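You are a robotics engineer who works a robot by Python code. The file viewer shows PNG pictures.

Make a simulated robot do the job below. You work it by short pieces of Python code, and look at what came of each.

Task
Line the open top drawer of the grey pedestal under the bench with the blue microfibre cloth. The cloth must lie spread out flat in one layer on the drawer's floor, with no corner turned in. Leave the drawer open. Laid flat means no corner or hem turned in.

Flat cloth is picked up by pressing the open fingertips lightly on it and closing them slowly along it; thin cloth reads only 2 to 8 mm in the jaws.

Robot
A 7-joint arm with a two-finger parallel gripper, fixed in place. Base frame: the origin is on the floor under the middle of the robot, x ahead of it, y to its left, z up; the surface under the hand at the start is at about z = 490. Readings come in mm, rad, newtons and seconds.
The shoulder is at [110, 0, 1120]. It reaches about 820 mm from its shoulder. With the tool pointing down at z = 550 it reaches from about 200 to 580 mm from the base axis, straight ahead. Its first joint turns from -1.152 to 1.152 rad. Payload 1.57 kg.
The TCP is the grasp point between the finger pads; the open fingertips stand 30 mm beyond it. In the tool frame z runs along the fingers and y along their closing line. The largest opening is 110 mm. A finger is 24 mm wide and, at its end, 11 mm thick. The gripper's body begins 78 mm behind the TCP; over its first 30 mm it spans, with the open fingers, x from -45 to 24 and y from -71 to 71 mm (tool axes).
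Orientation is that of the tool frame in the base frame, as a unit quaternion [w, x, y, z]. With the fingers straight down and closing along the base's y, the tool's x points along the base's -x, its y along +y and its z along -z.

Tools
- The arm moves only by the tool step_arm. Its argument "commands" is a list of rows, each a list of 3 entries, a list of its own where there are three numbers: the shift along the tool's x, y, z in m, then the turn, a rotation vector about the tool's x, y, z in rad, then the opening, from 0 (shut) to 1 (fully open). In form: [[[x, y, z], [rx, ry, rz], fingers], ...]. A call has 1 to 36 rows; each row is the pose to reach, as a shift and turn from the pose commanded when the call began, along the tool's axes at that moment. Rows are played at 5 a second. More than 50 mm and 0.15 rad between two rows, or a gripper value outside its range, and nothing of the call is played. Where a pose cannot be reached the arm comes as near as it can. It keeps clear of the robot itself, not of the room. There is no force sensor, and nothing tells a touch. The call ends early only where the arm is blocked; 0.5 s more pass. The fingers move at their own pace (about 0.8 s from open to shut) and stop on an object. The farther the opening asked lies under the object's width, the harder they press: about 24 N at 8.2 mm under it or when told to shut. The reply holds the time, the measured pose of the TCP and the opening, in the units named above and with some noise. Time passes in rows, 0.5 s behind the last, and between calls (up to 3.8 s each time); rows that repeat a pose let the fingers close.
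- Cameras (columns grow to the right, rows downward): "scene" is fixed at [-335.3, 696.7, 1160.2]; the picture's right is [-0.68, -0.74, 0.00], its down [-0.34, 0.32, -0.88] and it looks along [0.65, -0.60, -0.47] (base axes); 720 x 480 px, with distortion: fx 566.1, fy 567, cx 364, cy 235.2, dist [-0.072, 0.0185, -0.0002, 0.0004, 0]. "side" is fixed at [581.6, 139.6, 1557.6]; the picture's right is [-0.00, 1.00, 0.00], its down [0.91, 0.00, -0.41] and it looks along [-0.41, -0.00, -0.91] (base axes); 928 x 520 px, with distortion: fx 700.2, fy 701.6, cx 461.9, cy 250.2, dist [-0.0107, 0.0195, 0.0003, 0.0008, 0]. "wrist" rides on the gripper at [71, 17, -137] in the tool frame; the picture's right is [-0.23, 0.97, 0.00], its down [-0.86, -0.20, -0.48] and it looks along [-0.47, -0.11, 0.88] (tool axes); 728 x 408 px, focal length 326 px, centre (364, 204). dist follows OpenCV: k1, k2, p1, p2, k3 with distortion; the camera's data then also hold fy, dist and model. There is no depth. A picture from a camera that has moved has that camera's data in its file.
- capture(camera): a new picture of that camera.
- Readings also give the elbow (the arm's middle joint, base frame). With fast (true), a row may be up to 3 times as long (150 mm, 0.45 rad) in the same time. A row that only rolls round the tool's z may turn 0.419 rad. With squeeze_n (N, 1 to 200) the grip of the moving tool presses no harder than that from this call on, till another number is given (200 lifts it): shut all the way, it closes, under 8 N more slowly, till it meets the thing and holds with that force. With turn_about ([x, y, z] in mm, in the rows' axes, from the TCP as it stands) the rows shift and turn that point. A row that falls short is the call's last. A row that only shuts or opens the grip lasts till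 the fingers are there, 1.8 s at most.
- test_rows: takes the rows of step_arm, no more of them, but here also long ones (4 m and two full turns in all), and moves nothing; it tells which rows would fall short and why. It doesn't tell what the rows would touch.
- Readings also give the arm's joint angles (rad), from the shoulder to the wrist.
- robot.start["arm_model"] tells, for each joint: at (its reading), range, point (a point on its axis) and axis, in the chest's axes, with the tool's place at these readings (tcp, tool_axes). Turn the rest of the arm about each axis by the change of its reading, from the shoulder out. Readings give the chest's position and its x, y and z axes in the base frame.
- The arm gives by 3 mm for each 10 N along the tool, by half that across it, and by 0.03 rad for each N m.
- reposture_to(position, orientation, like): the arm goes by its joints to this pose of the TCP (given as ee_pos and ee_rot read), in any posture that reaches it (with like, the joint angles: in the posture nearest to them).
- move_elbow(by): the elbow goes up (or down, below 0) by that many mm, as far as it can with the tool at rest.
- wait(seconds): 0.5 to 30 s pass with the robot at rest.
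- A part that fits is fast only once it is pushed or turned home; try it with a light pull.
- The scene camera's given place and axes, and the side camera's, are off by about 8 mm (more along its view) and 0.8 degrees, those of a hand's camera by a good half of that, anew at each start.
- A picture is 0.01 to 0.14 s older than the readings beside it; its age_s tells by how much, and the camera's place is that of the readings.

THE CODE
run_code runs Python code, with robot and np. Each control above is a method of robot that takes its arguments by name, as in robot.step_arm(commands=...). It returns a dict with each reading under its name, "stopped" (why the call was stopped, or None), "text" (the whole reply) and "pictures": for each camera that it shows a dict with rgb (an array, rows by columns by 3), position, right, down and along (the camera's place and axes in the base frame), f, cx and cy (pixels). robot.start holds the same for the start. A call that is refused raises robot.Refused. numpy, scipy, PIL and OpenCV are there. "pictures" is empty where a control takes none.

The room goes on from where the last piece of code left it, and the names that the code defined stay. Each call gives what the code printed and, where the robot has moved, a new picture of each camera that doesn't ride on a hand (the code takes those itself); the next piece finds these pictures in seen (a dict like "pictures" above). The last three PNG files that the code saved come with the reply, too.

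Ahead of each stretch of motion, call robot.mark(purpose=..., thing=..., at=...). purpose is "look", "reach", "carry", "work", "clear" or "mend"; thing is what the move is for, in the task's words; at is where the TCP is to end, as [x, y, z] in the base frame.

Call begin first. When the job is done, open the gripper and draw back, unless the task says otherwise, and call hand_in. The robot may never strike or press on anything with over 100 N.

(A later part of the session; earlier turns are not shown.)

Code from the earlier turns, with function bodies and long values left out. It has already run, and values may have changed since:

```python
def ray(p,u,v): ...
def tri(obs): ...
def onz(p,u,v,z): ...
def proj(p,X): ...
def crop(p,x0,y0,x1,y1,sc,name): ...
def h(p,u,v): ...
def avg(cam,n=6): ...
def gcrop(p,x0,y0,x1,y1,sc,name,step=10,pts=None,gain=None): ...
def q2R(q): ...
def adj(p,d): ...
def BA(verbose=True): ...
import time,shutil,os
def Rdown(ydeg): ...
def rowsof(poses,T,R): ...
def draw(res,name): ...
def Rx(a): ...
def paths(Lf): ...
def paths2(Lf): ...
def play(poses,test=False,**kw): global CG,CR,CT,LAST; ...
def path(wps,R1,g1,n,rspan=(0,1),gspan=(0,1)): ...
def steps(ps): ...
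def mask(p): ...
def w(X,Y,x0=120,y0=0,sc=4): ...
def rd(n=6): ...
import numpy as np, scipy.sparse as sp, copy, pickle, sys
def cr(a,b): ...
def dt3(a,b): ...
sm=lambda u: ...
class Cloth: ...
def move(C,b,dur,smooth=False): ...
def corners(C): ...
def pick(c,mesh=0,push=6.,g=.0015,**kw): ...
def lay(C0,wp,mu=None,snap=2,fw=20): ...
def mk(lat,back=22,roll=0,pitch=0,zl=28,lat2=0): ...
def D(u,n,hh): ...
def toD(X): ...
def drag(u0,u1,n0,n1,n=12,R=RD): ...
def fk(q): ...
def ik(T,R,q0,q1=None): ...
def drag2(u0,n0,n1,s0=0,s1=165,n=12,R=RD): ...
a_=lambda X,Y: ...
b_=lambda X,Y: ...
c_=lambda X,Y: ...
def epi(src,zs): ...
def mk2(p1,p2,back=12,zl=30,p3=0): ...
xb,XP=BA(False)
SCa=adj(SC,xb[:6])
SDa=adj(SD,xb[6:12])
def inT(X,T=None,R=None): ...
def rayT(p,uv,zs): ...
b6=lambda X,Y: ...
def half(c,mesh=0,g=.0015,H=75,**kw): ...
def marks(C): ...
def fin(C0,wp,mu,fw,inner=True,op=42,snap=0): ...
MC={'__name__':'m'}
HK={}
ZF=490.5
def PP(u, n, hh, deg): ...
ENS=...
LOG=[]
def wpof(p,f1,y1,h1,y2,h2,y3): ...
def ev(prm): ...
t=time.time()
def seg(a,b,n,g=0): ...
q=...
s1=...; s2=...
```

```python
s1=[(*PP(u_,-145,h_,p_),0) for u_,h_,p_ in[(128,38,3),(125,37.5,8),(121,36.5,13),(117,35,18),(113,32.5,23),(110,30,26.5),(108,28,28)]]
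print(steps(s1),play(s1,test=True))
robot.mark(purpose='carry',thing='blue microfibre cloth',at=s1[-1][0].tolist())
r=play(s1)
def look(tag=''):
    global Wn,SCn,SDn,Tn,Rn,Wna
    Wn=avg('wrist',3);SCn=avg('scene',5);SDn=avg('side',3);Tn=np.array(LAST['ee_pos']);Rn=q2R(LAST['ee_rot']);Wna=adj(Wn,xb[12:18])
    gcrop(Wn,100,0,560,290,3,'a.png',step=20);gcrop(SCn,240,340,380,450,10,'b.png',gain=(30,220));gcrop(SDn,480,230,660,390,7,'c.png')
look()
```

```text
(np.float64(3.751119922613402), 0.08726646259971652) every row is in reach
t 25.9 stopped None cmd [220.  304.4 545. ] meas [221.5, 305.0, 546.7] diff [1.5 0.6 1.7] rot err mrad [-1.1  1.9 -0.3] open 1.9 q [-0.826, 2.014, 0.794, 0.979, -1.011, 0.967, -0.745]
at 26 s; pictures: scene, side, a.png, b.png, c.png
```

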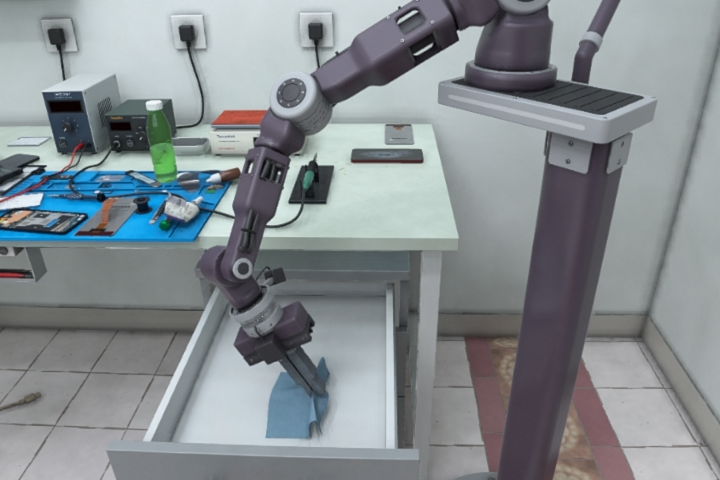

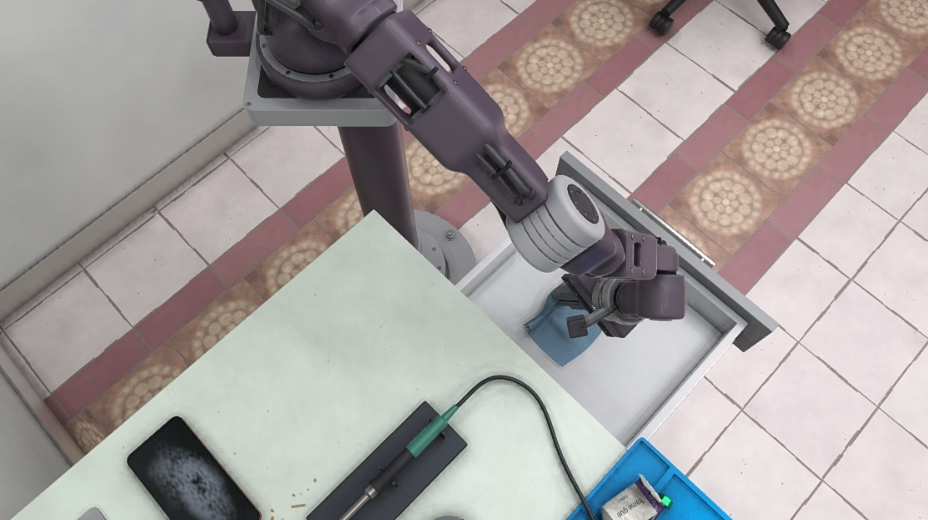

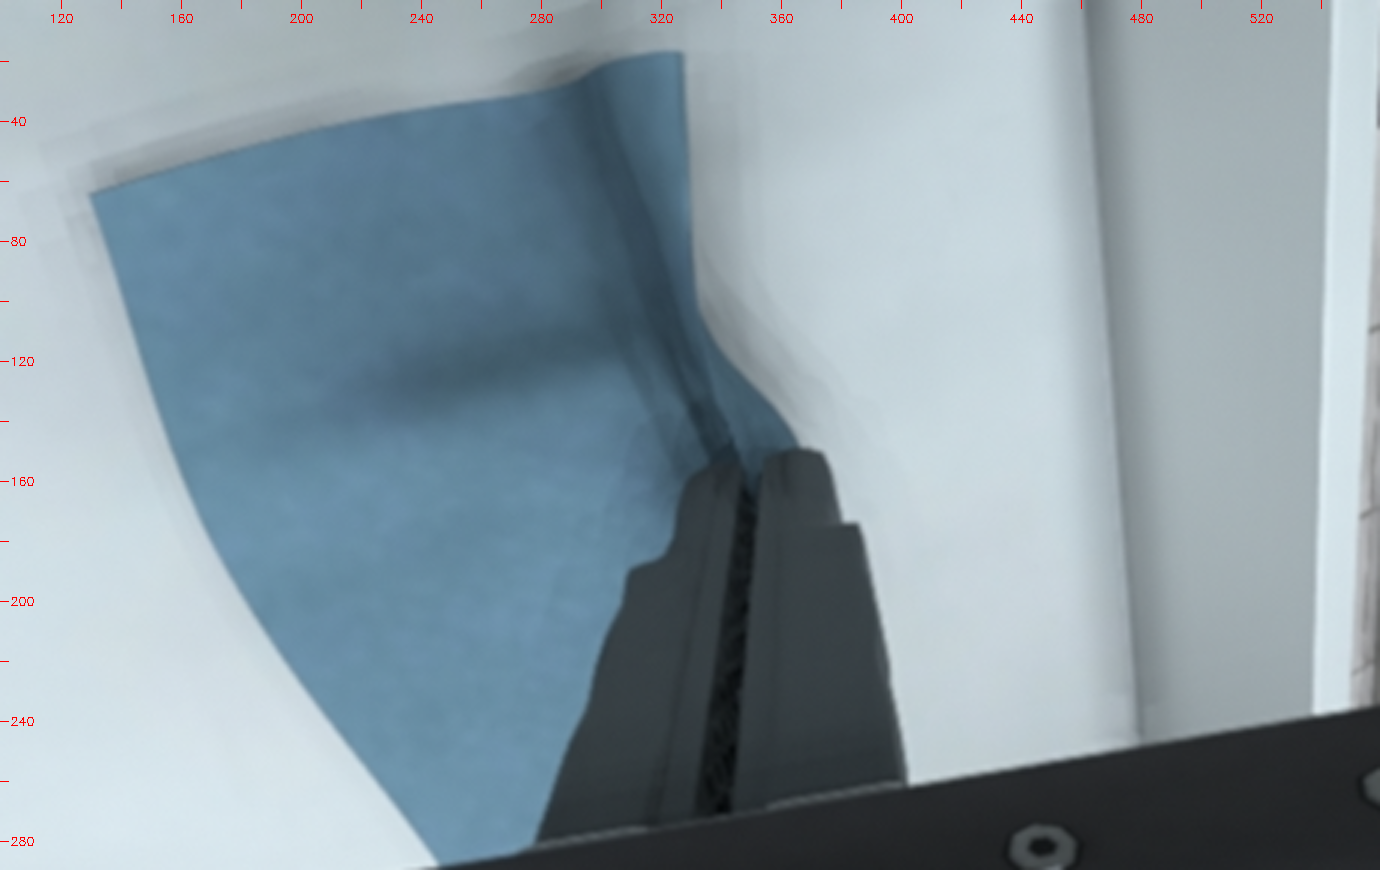

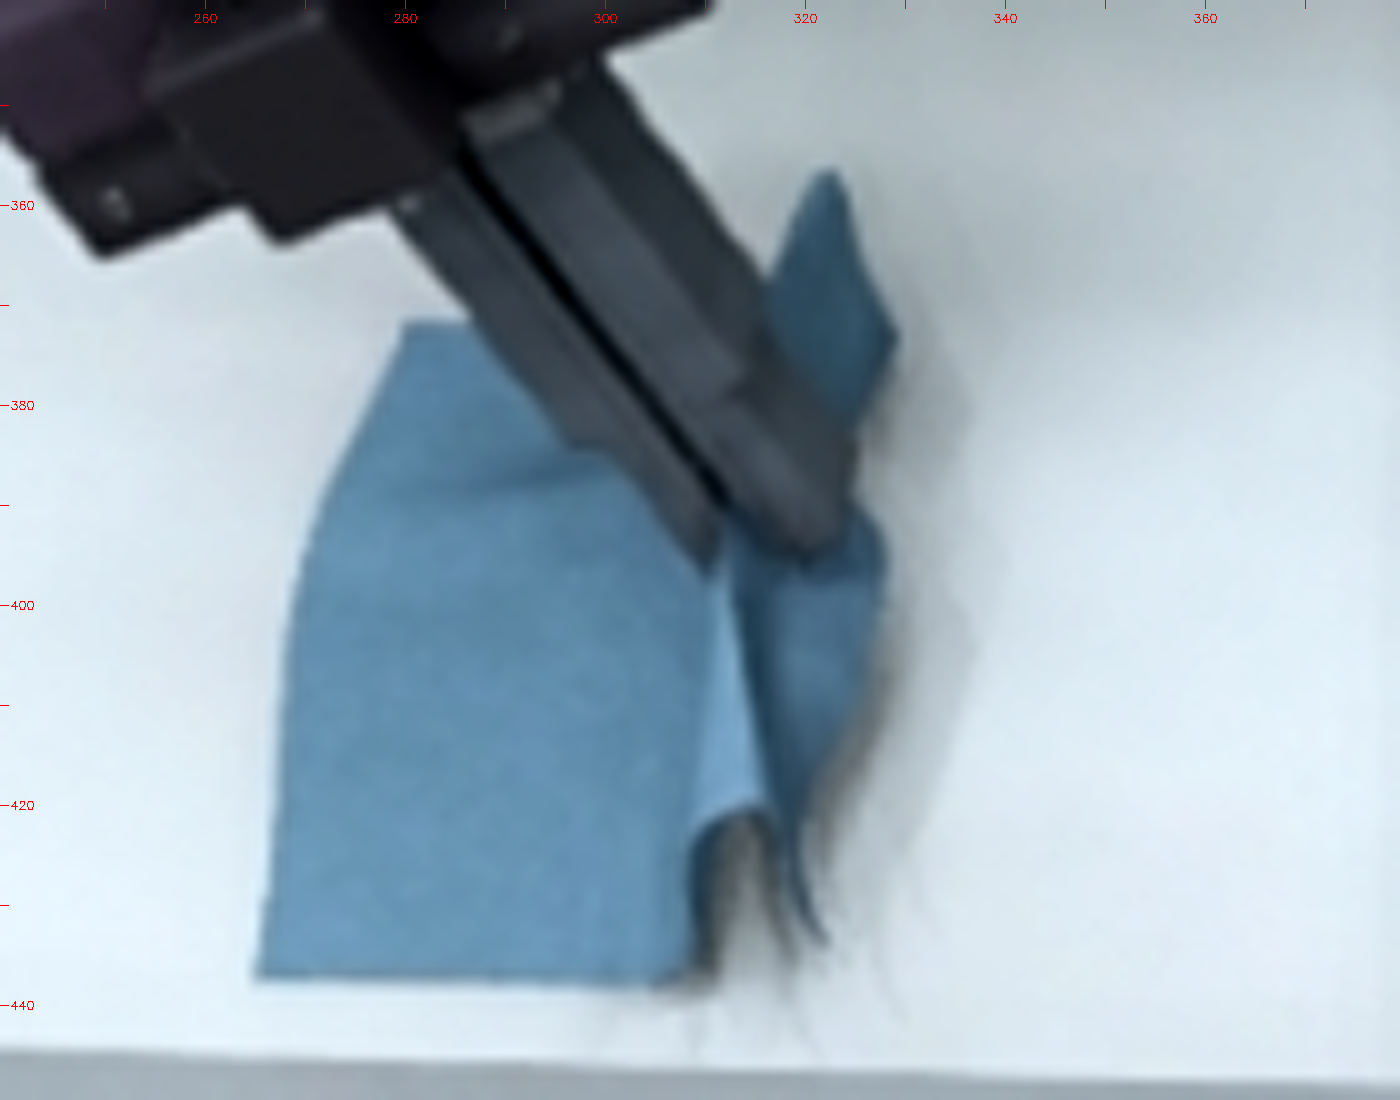

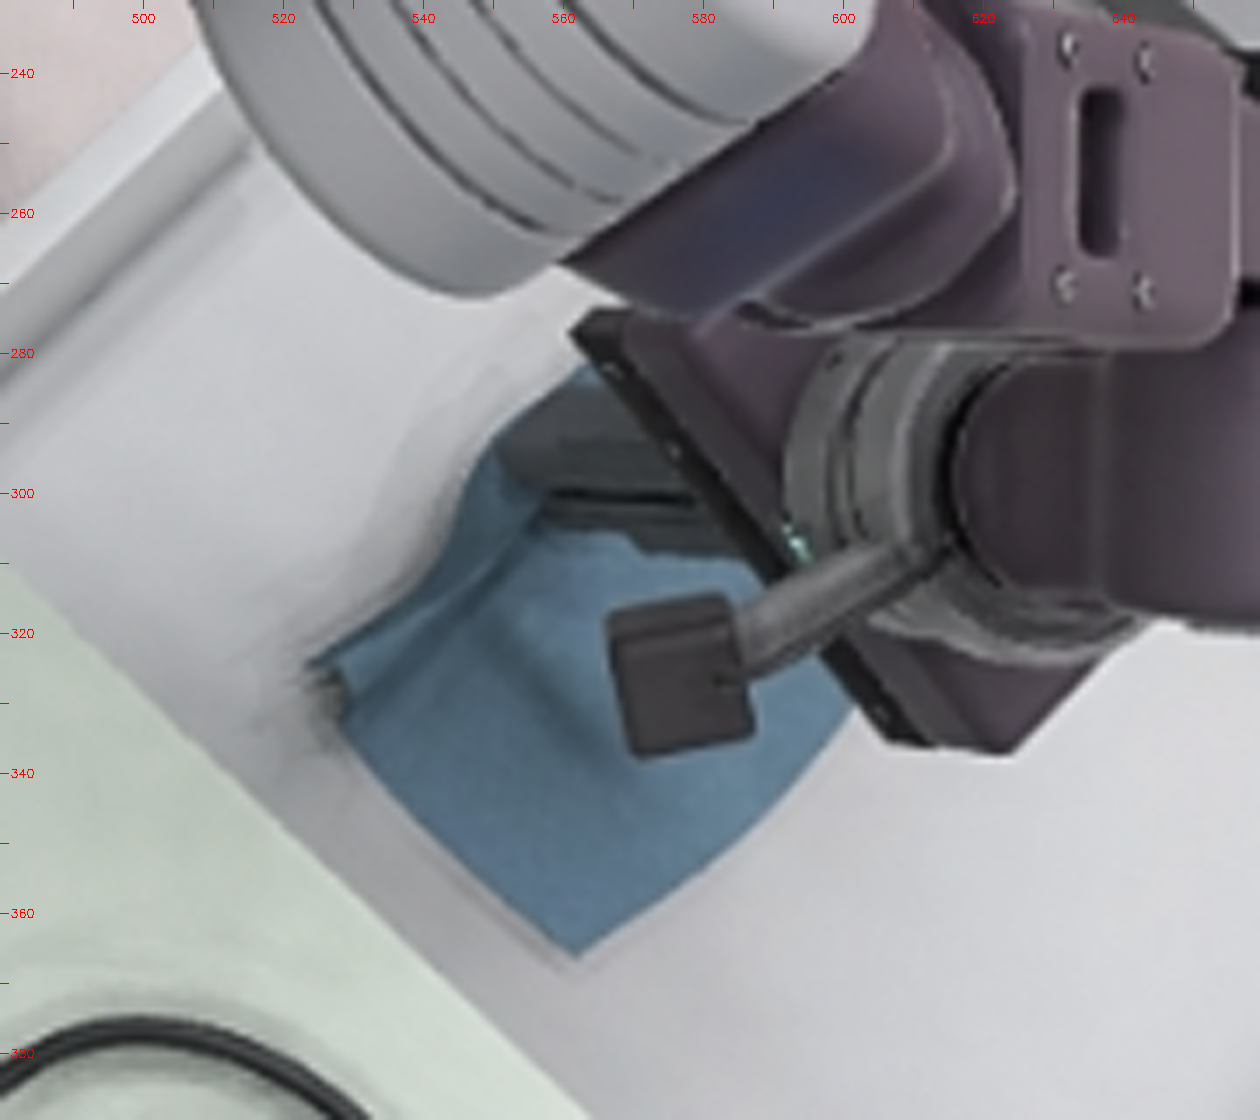

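```python
bS=lambda X,Y:(SCa,*w(X,Y,240,340,10));cS=lambda X,Y:(SDa,*w(X,Y,480,230,7));aS=lambda X,Y:(Wna,*w(X,Y,100,0,3))
for k,o in {'C':[bS(899,338),cS(304,667)],'ridgeC':[bS(830,170),cS(338,668)],'ridgeCw':[bS(830,170),aS(672,50)],'B':[bS(404,322),cS(577,959),aS(89,194)]}.items():
    X,e=tri(o);print(k,toD(X),e)
for nm,o in[('D',bS(826,945)),('ridgeD',bS(755,805)),('foot',bS(690,980)),('hem mid',bS(887,560)),('A',bS(253,979))]:
    print(nm,[toD(onz(*o,ZF+z)).round().tolist() for z in(0,5,10,15,20,25,30,35)])
print('tip',toD(Tn+30*Rn[:,2]))
```

```text
C [  98.  -214.3    6.8] [0.1, 0.1]
ridgeC [ 108.8 -218.6   40.3] [0.0, 0.0]
ridgeCw [ 109.1 -219.7   39.2] [0.2, 0.2]
B [ 185.8 -219.4    3.2] [0.4, 0.7, 0.8]
D [[97.0, -85.0, 0.0], [96.0, -80.0, 5.0], [96.0, -75.0, 10.0], [95.0, -71.0, 15.0], [94.0, -66.0, 20.0], [93.0, -62.0, 25.0], [93.0, -57.0, 30.0], [92.0, -53.0, 35.0]]
ridgeD [[111.0, -113.0, 0.0], [110.0, -108.0, 5.0], [110.0, -103.0, 10.0], [109.0, -98.0, 15.0], [108.0, -94.0, 20.0], [107.0, -89.0, 25.0], [106.0, -84.0, 30.0], [106.0, -80.0, 35.0]]
foot [[117.0, -77.0, 0.0], [116.0, -72.0, 5.0], [115.0, -68.0, 10.0], [114.0, -63.0, 15.0], [114.0, -59.0, 20.0], [113.0, -54.0, 25.0], [112.0, -50.0, 30.0], [111.0, -45.0, 35.0]]
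hem mid [[96.0, -168.0, 0.0], [95.0, -163.0, 5.0], [94.0, -157.0, 10.0], [94.0, -152.0, 15.0], [93.0, -147.0, 20.0], [92.0, -142.0, 25.0], [91.0, -137.0, 30.0], [91.0, -132.0, 35.0]]
A [[184.0, -74.0, 0.0], [183.0, -69.0, 5.0], [182.0, -65.0, 10.0], [180.0, -61.0, 15.0], [179.0, -56.0, 20.0], [177.0, -52.0, 25.0], [176.0, -47.0, 30.0], [175.0, -43.0, 35.0]]
tip [ 109.5 -145.7   29.7]
at 26 s; pictures: none, as the robot has not moved
```

```python
pre=[(.5,0,9,36.5,-13),(.6,0,21,29,-28),(.3,0,21,29,-28)]
V={'steep':[(.4,0,21,18,-28),(.4,0,25,8,-28),(.8,0,30,0,0)],
'slant':[(.7,0,35,9,-28),(.8,0,29,0,0)],
'backsteep':[(.4,0,17,17,-28),(.4,0,22,8,-28),(.8,0,31,0,0)]}
for nm,(k,wp) in zip('abc',V.items()):
    res={(k,*key,mu):MC['fin'](HK[key],pre+wp,mu,14,False,snap=2) for key,mu in ENS+[((.014,20,2,.4,.5),.9)]}
    draw(res,nm+'.png');print(k,[v[0] for v in res.values()])
```

```text
steep [(0.972, 0, 9.7), (0.965, 0, 9.9), (0.923, 14, 10.5), (0.97, 0, 11.3), (0.97, 0, 9.8), (0.798, 33, 11.3)]
slant [(0.962, 0, 11.9), (0.907, 7, 13.9), (0.937, 12, 11.5), (0.9, 12, 12.9), (0.96, 0, 11.0), (0.919, 12, 12.6)]
backsteep [(0.977, 0, 8.1), (0.86, 18, 15.5), (0.795, 35, 11.1), (0.897, 15, 14.9), (0.923, 2, 16.0), (0.787, 36, 11.9)]
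at 26 s; pictures: a.png, b.png, c.png
```

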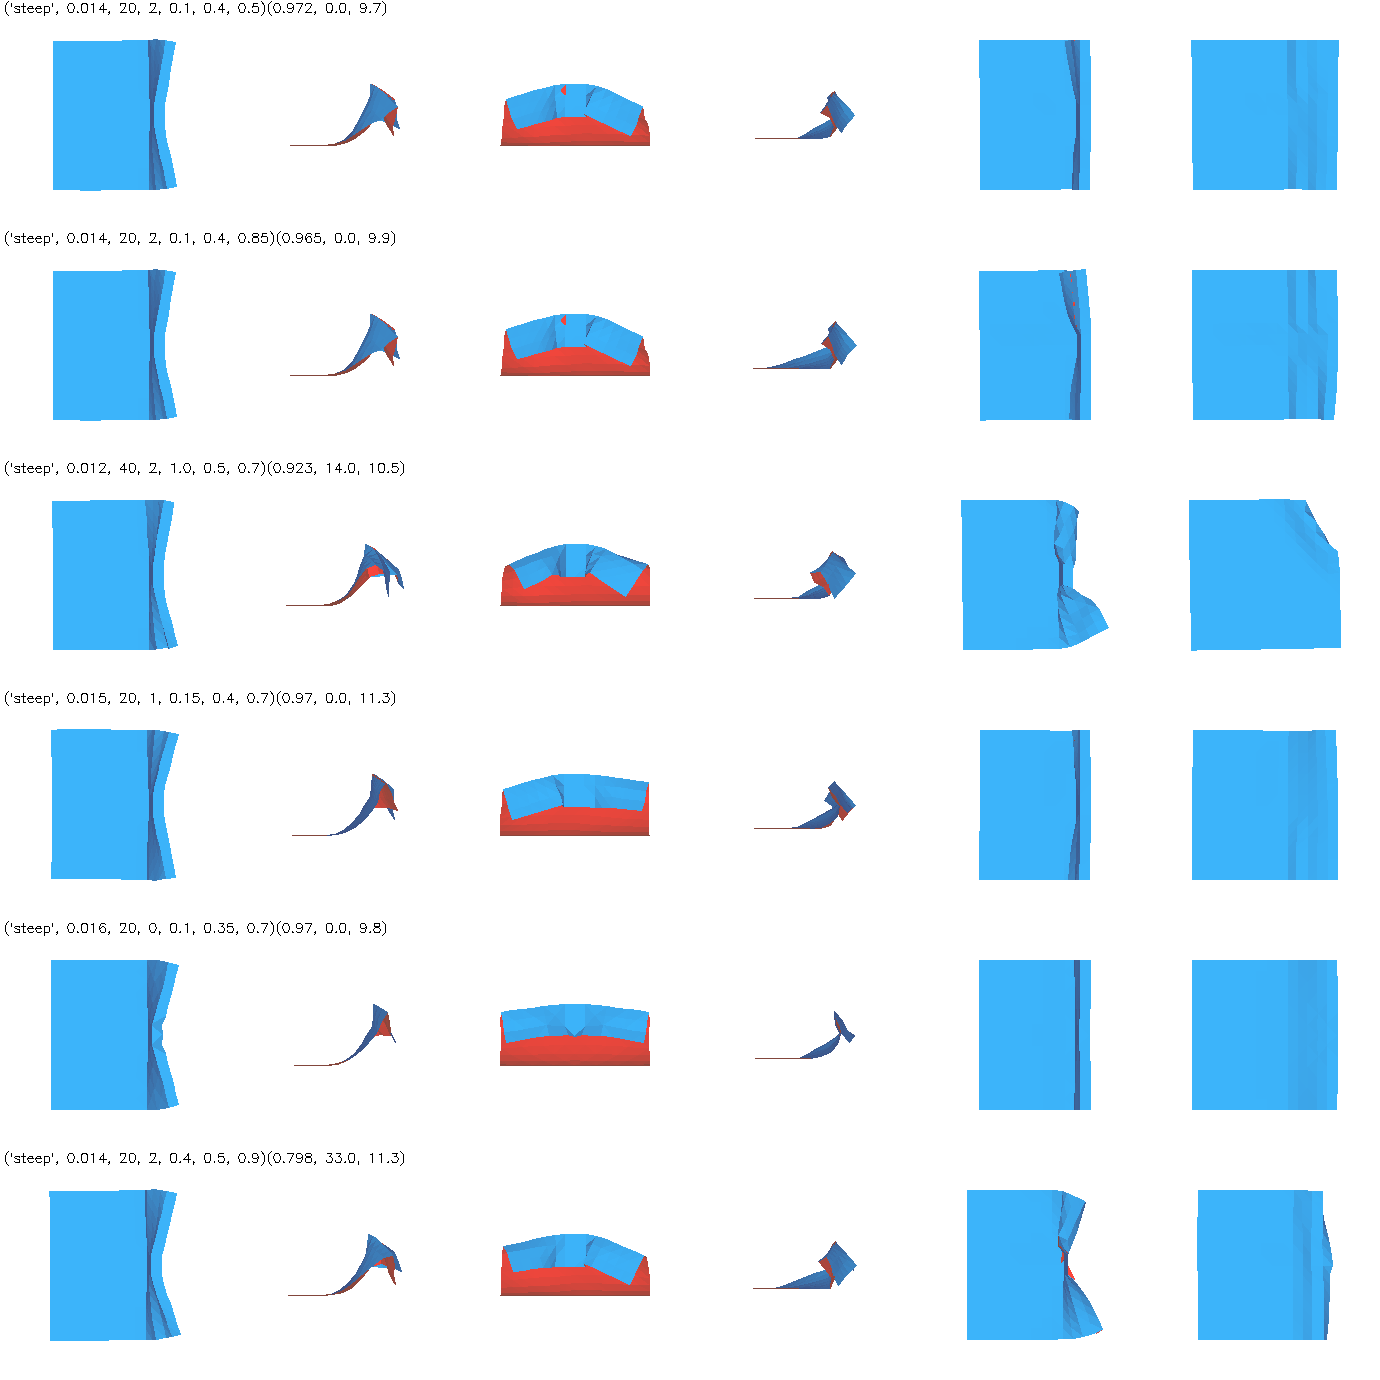

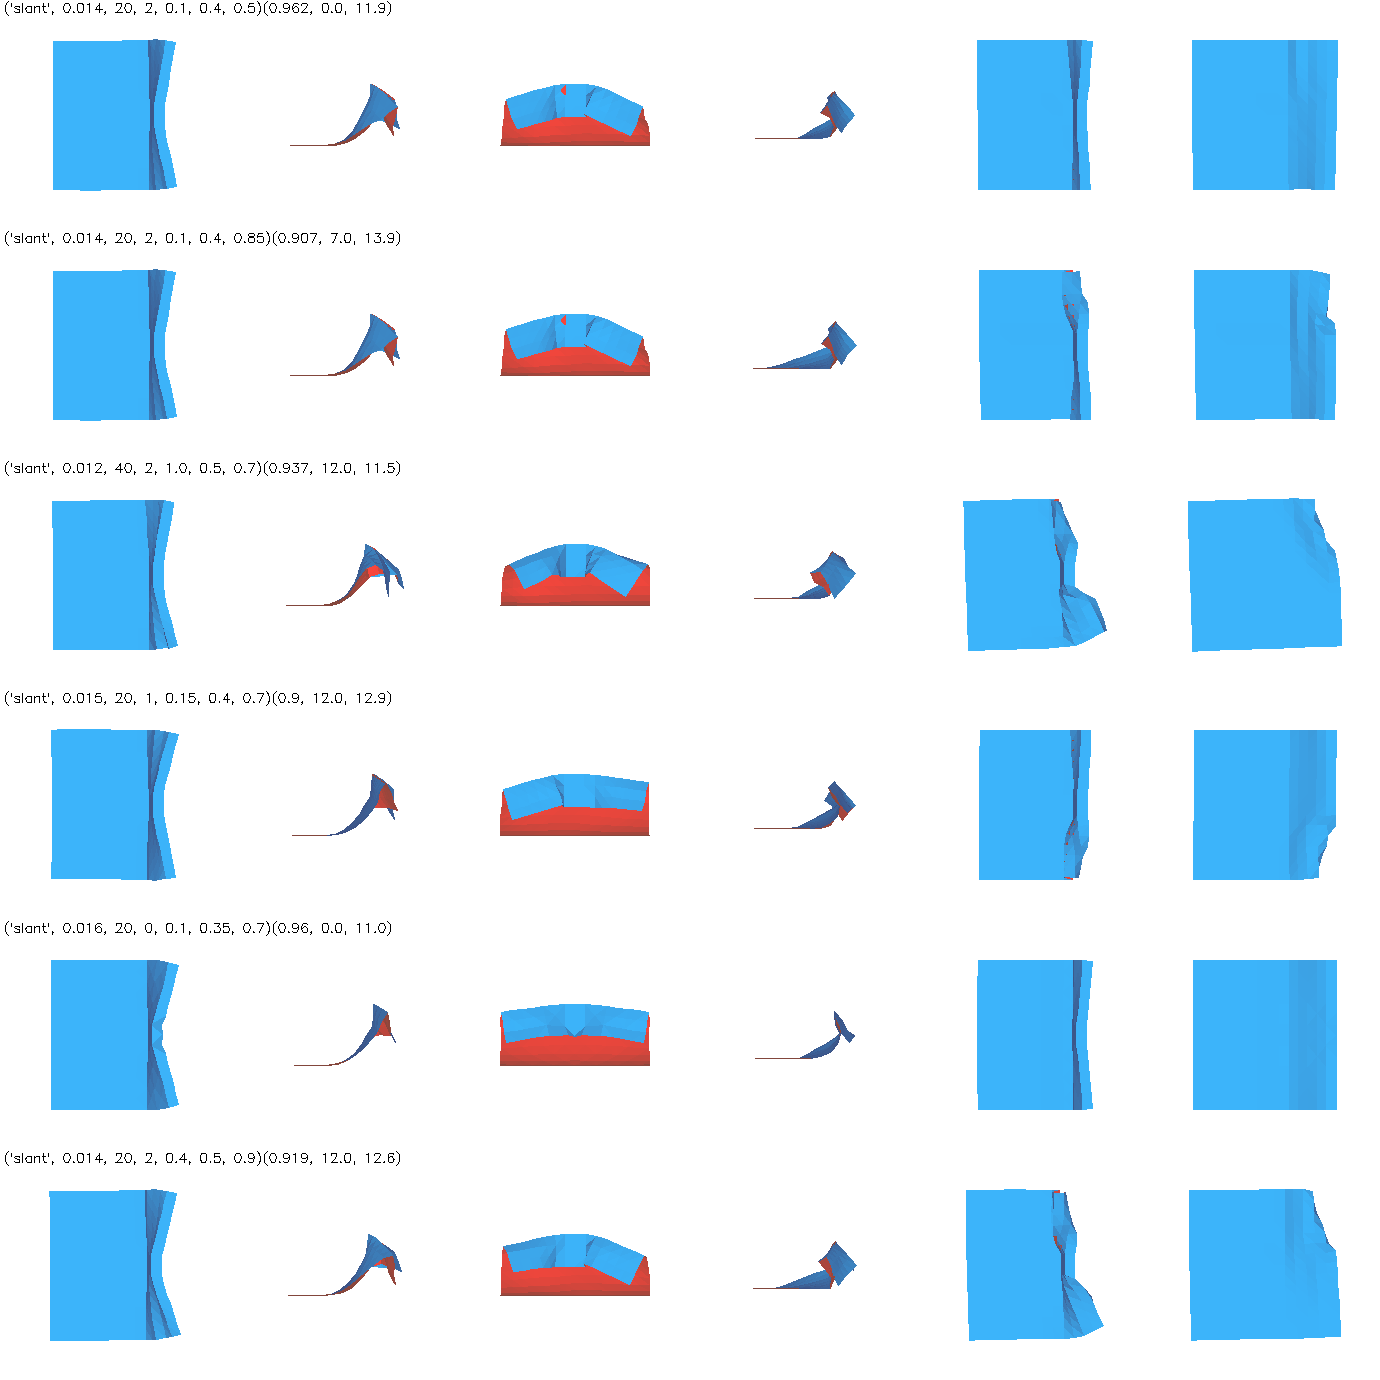

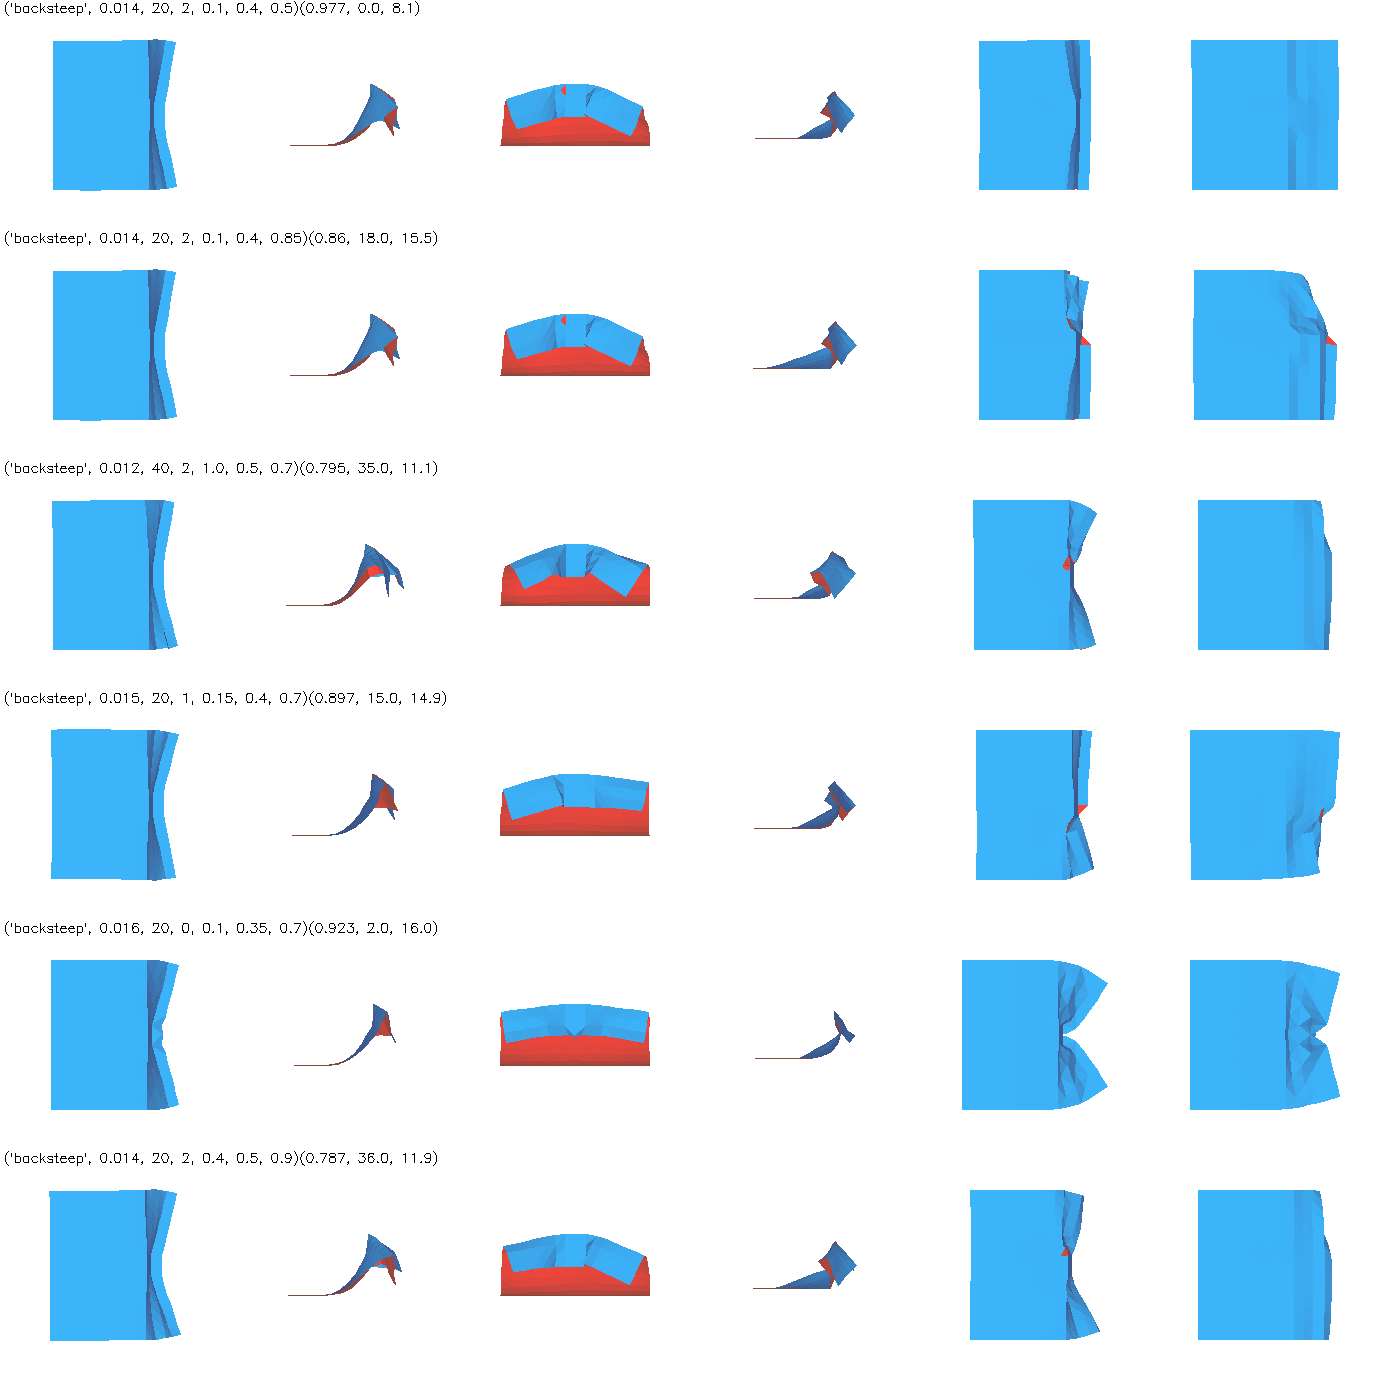

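```python
s2=[(*PP(u_,-145,h_,p_),0) for u_,h_,p_ in[(108,24,28),(108,19.5,28),(107.5,15,28),(106,11,27),(105,8,25)]]
print(play(s2,test=True))
robot.mark(purpose='carry',thing='blue microfibre cloth',at=s2[-1][0].tolist())
r=play(s2);look();print('tip',toD(Tn+30*Rn[:,2]))
```

```text
every row is in reach
t 27.6 stopped None cmd [216.9 301.3 525.7] meas [217.0, 301.1, 526.8] diff [ 0.1 -0.2  1.1] rot err mrad [1.6 0.6 1.1] open 1.9 q [-0.834, 2.035, 0.74, 1.009, -1.049, 0.857, -0.695]
tip [ 105.  -145.3    9.1]
at 28 s; pictures: scene, side, a.png, b.png, c.png
```

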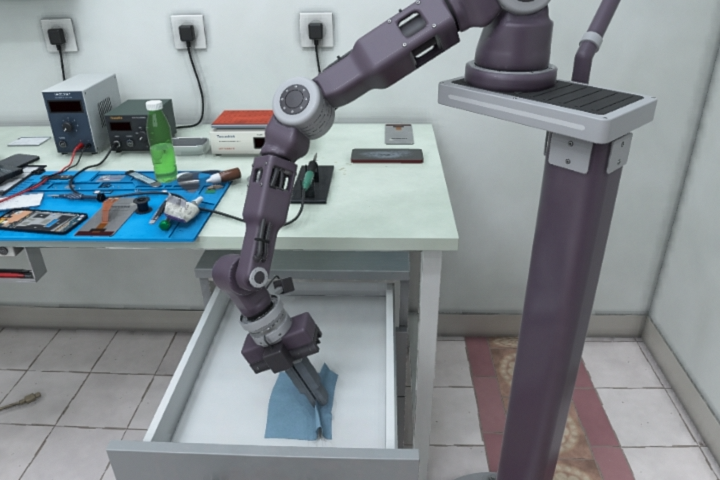

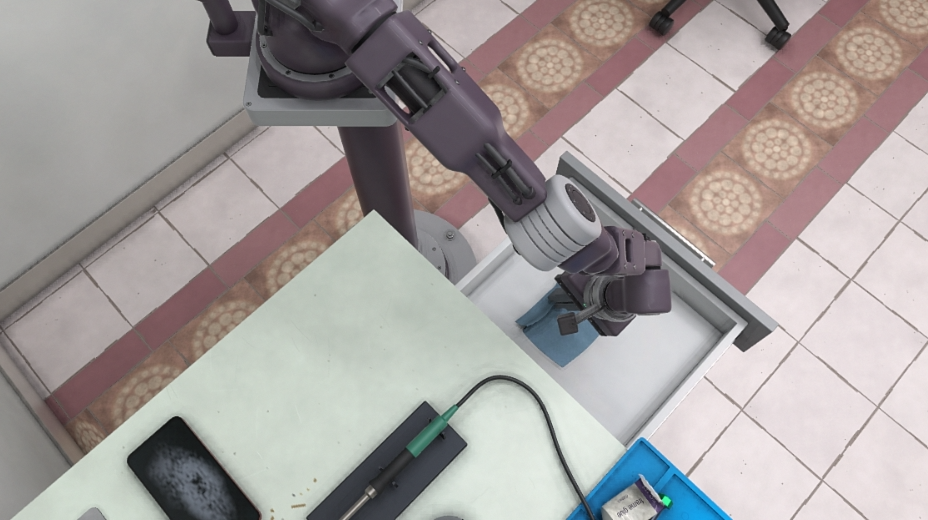

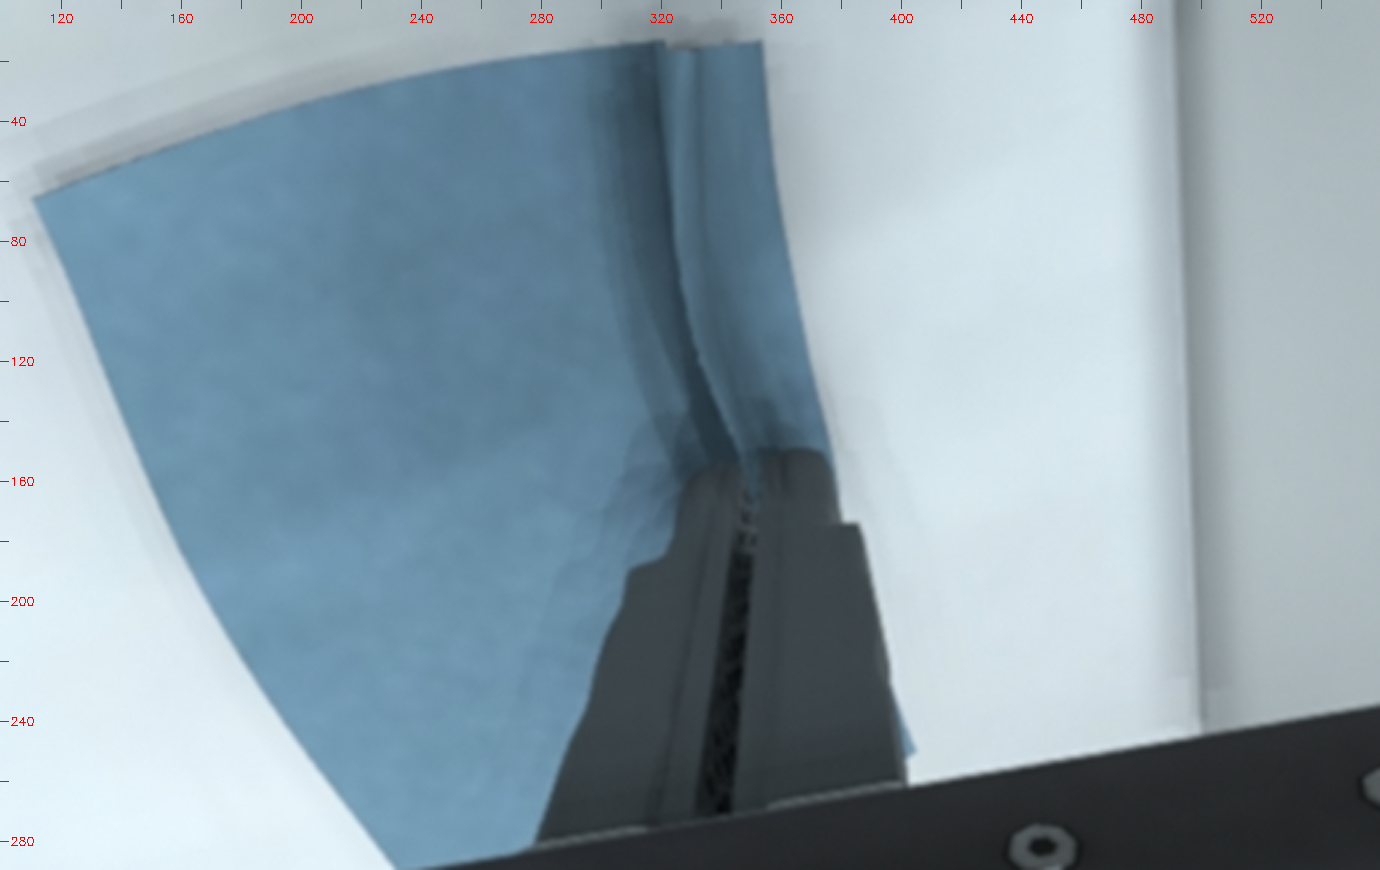

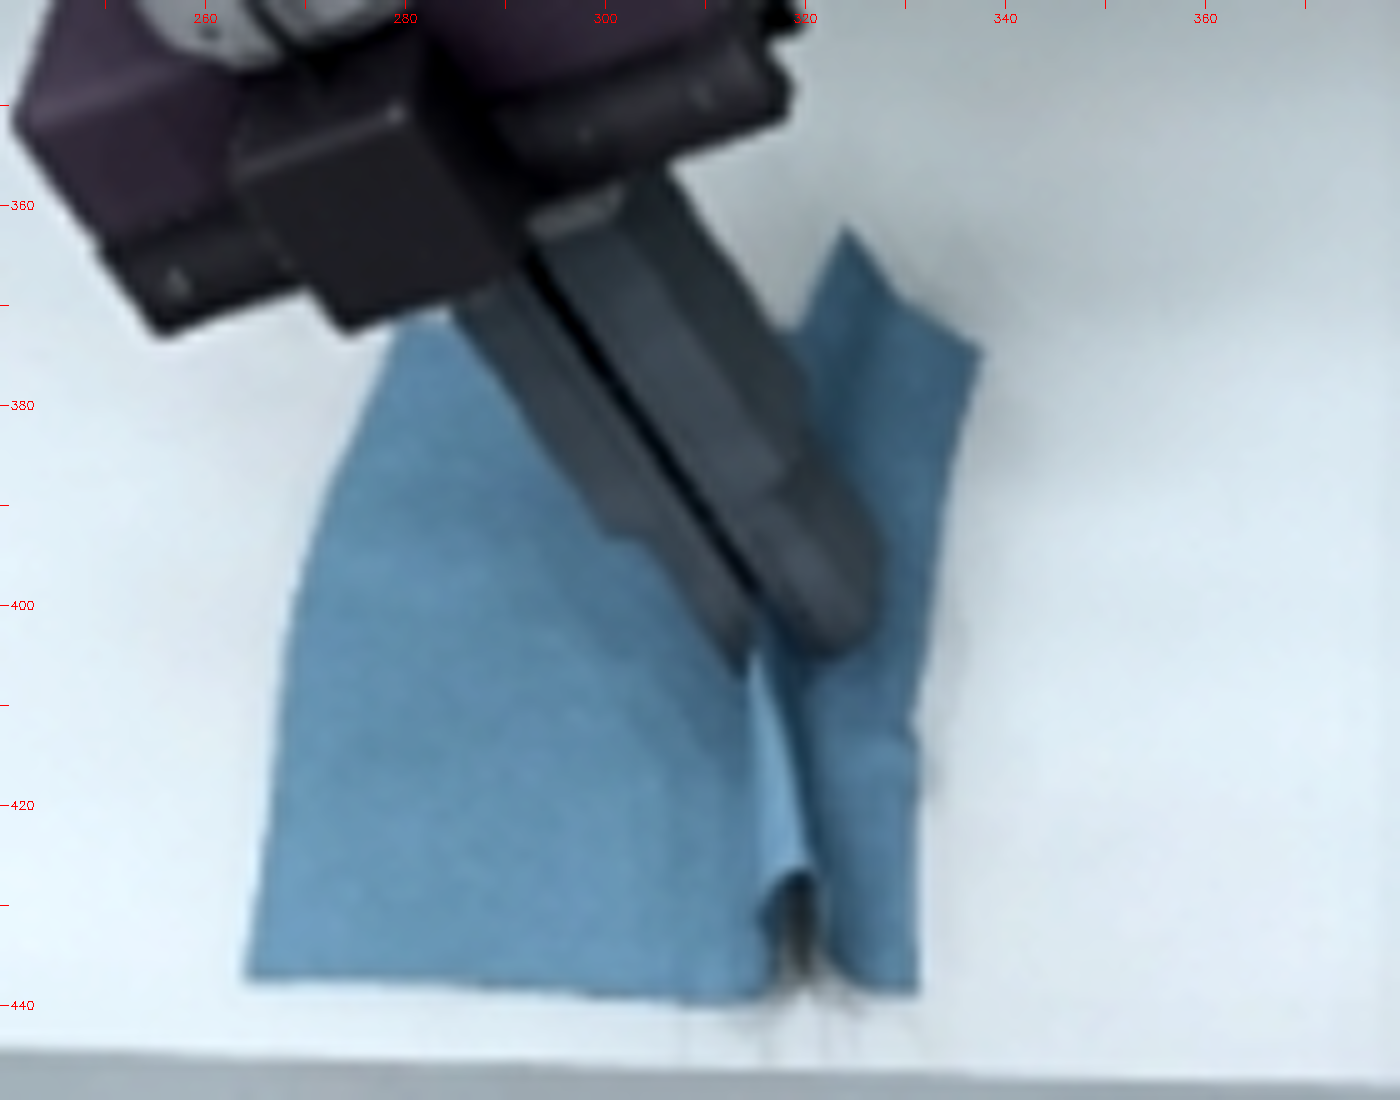

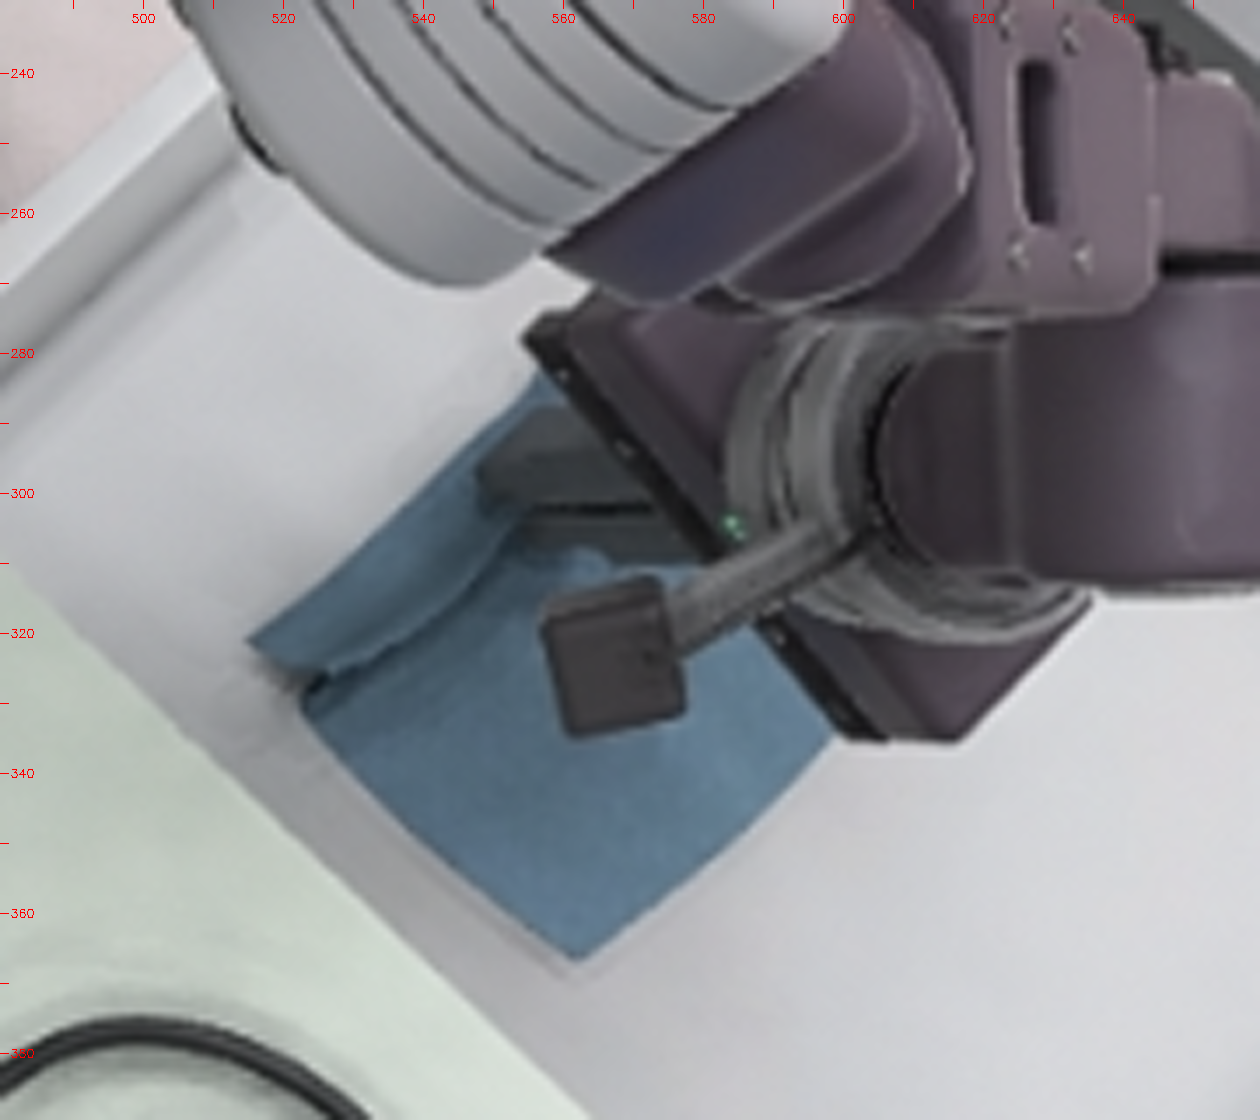

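```python
s3=[(*PP(u_,-145,h_,p_),0) for u_,h_,p_ in[(104.5,7.3,22),(104,6.6,18.5),(103.3,5.9,15),(102.6,5.2,11.5),(102,4.5,8),(101.4,3.8,5),(100.8,3,2.2),(100.3,1.6,.6),(100,-.6,0)]]
print(play(s3,test=True))
robot.mark(purpose='carry',thing='blue microfibre cloth',at=s3[-1][0].tolist())
r=play(s3);look();print('tip',toD(Tn+30*Rn[:,2]))
```

```text
every row is in reach
t 30.2 stopped None cmd [204.3 288.9 519.9] meas [204.7, 288.5, 521.7] diff [ 0.4 -0.4  1.8] rot err mrad [-1.1  2.6 -1.3] open 1.9 q [-0.794, 1.937, 0.391, 1.611, -2.4, 0.559, 0.78]
tip [ 100.  -145.7    1.2]
at 30 s; pictures: scene, side, a.png, b.png, c.png
```

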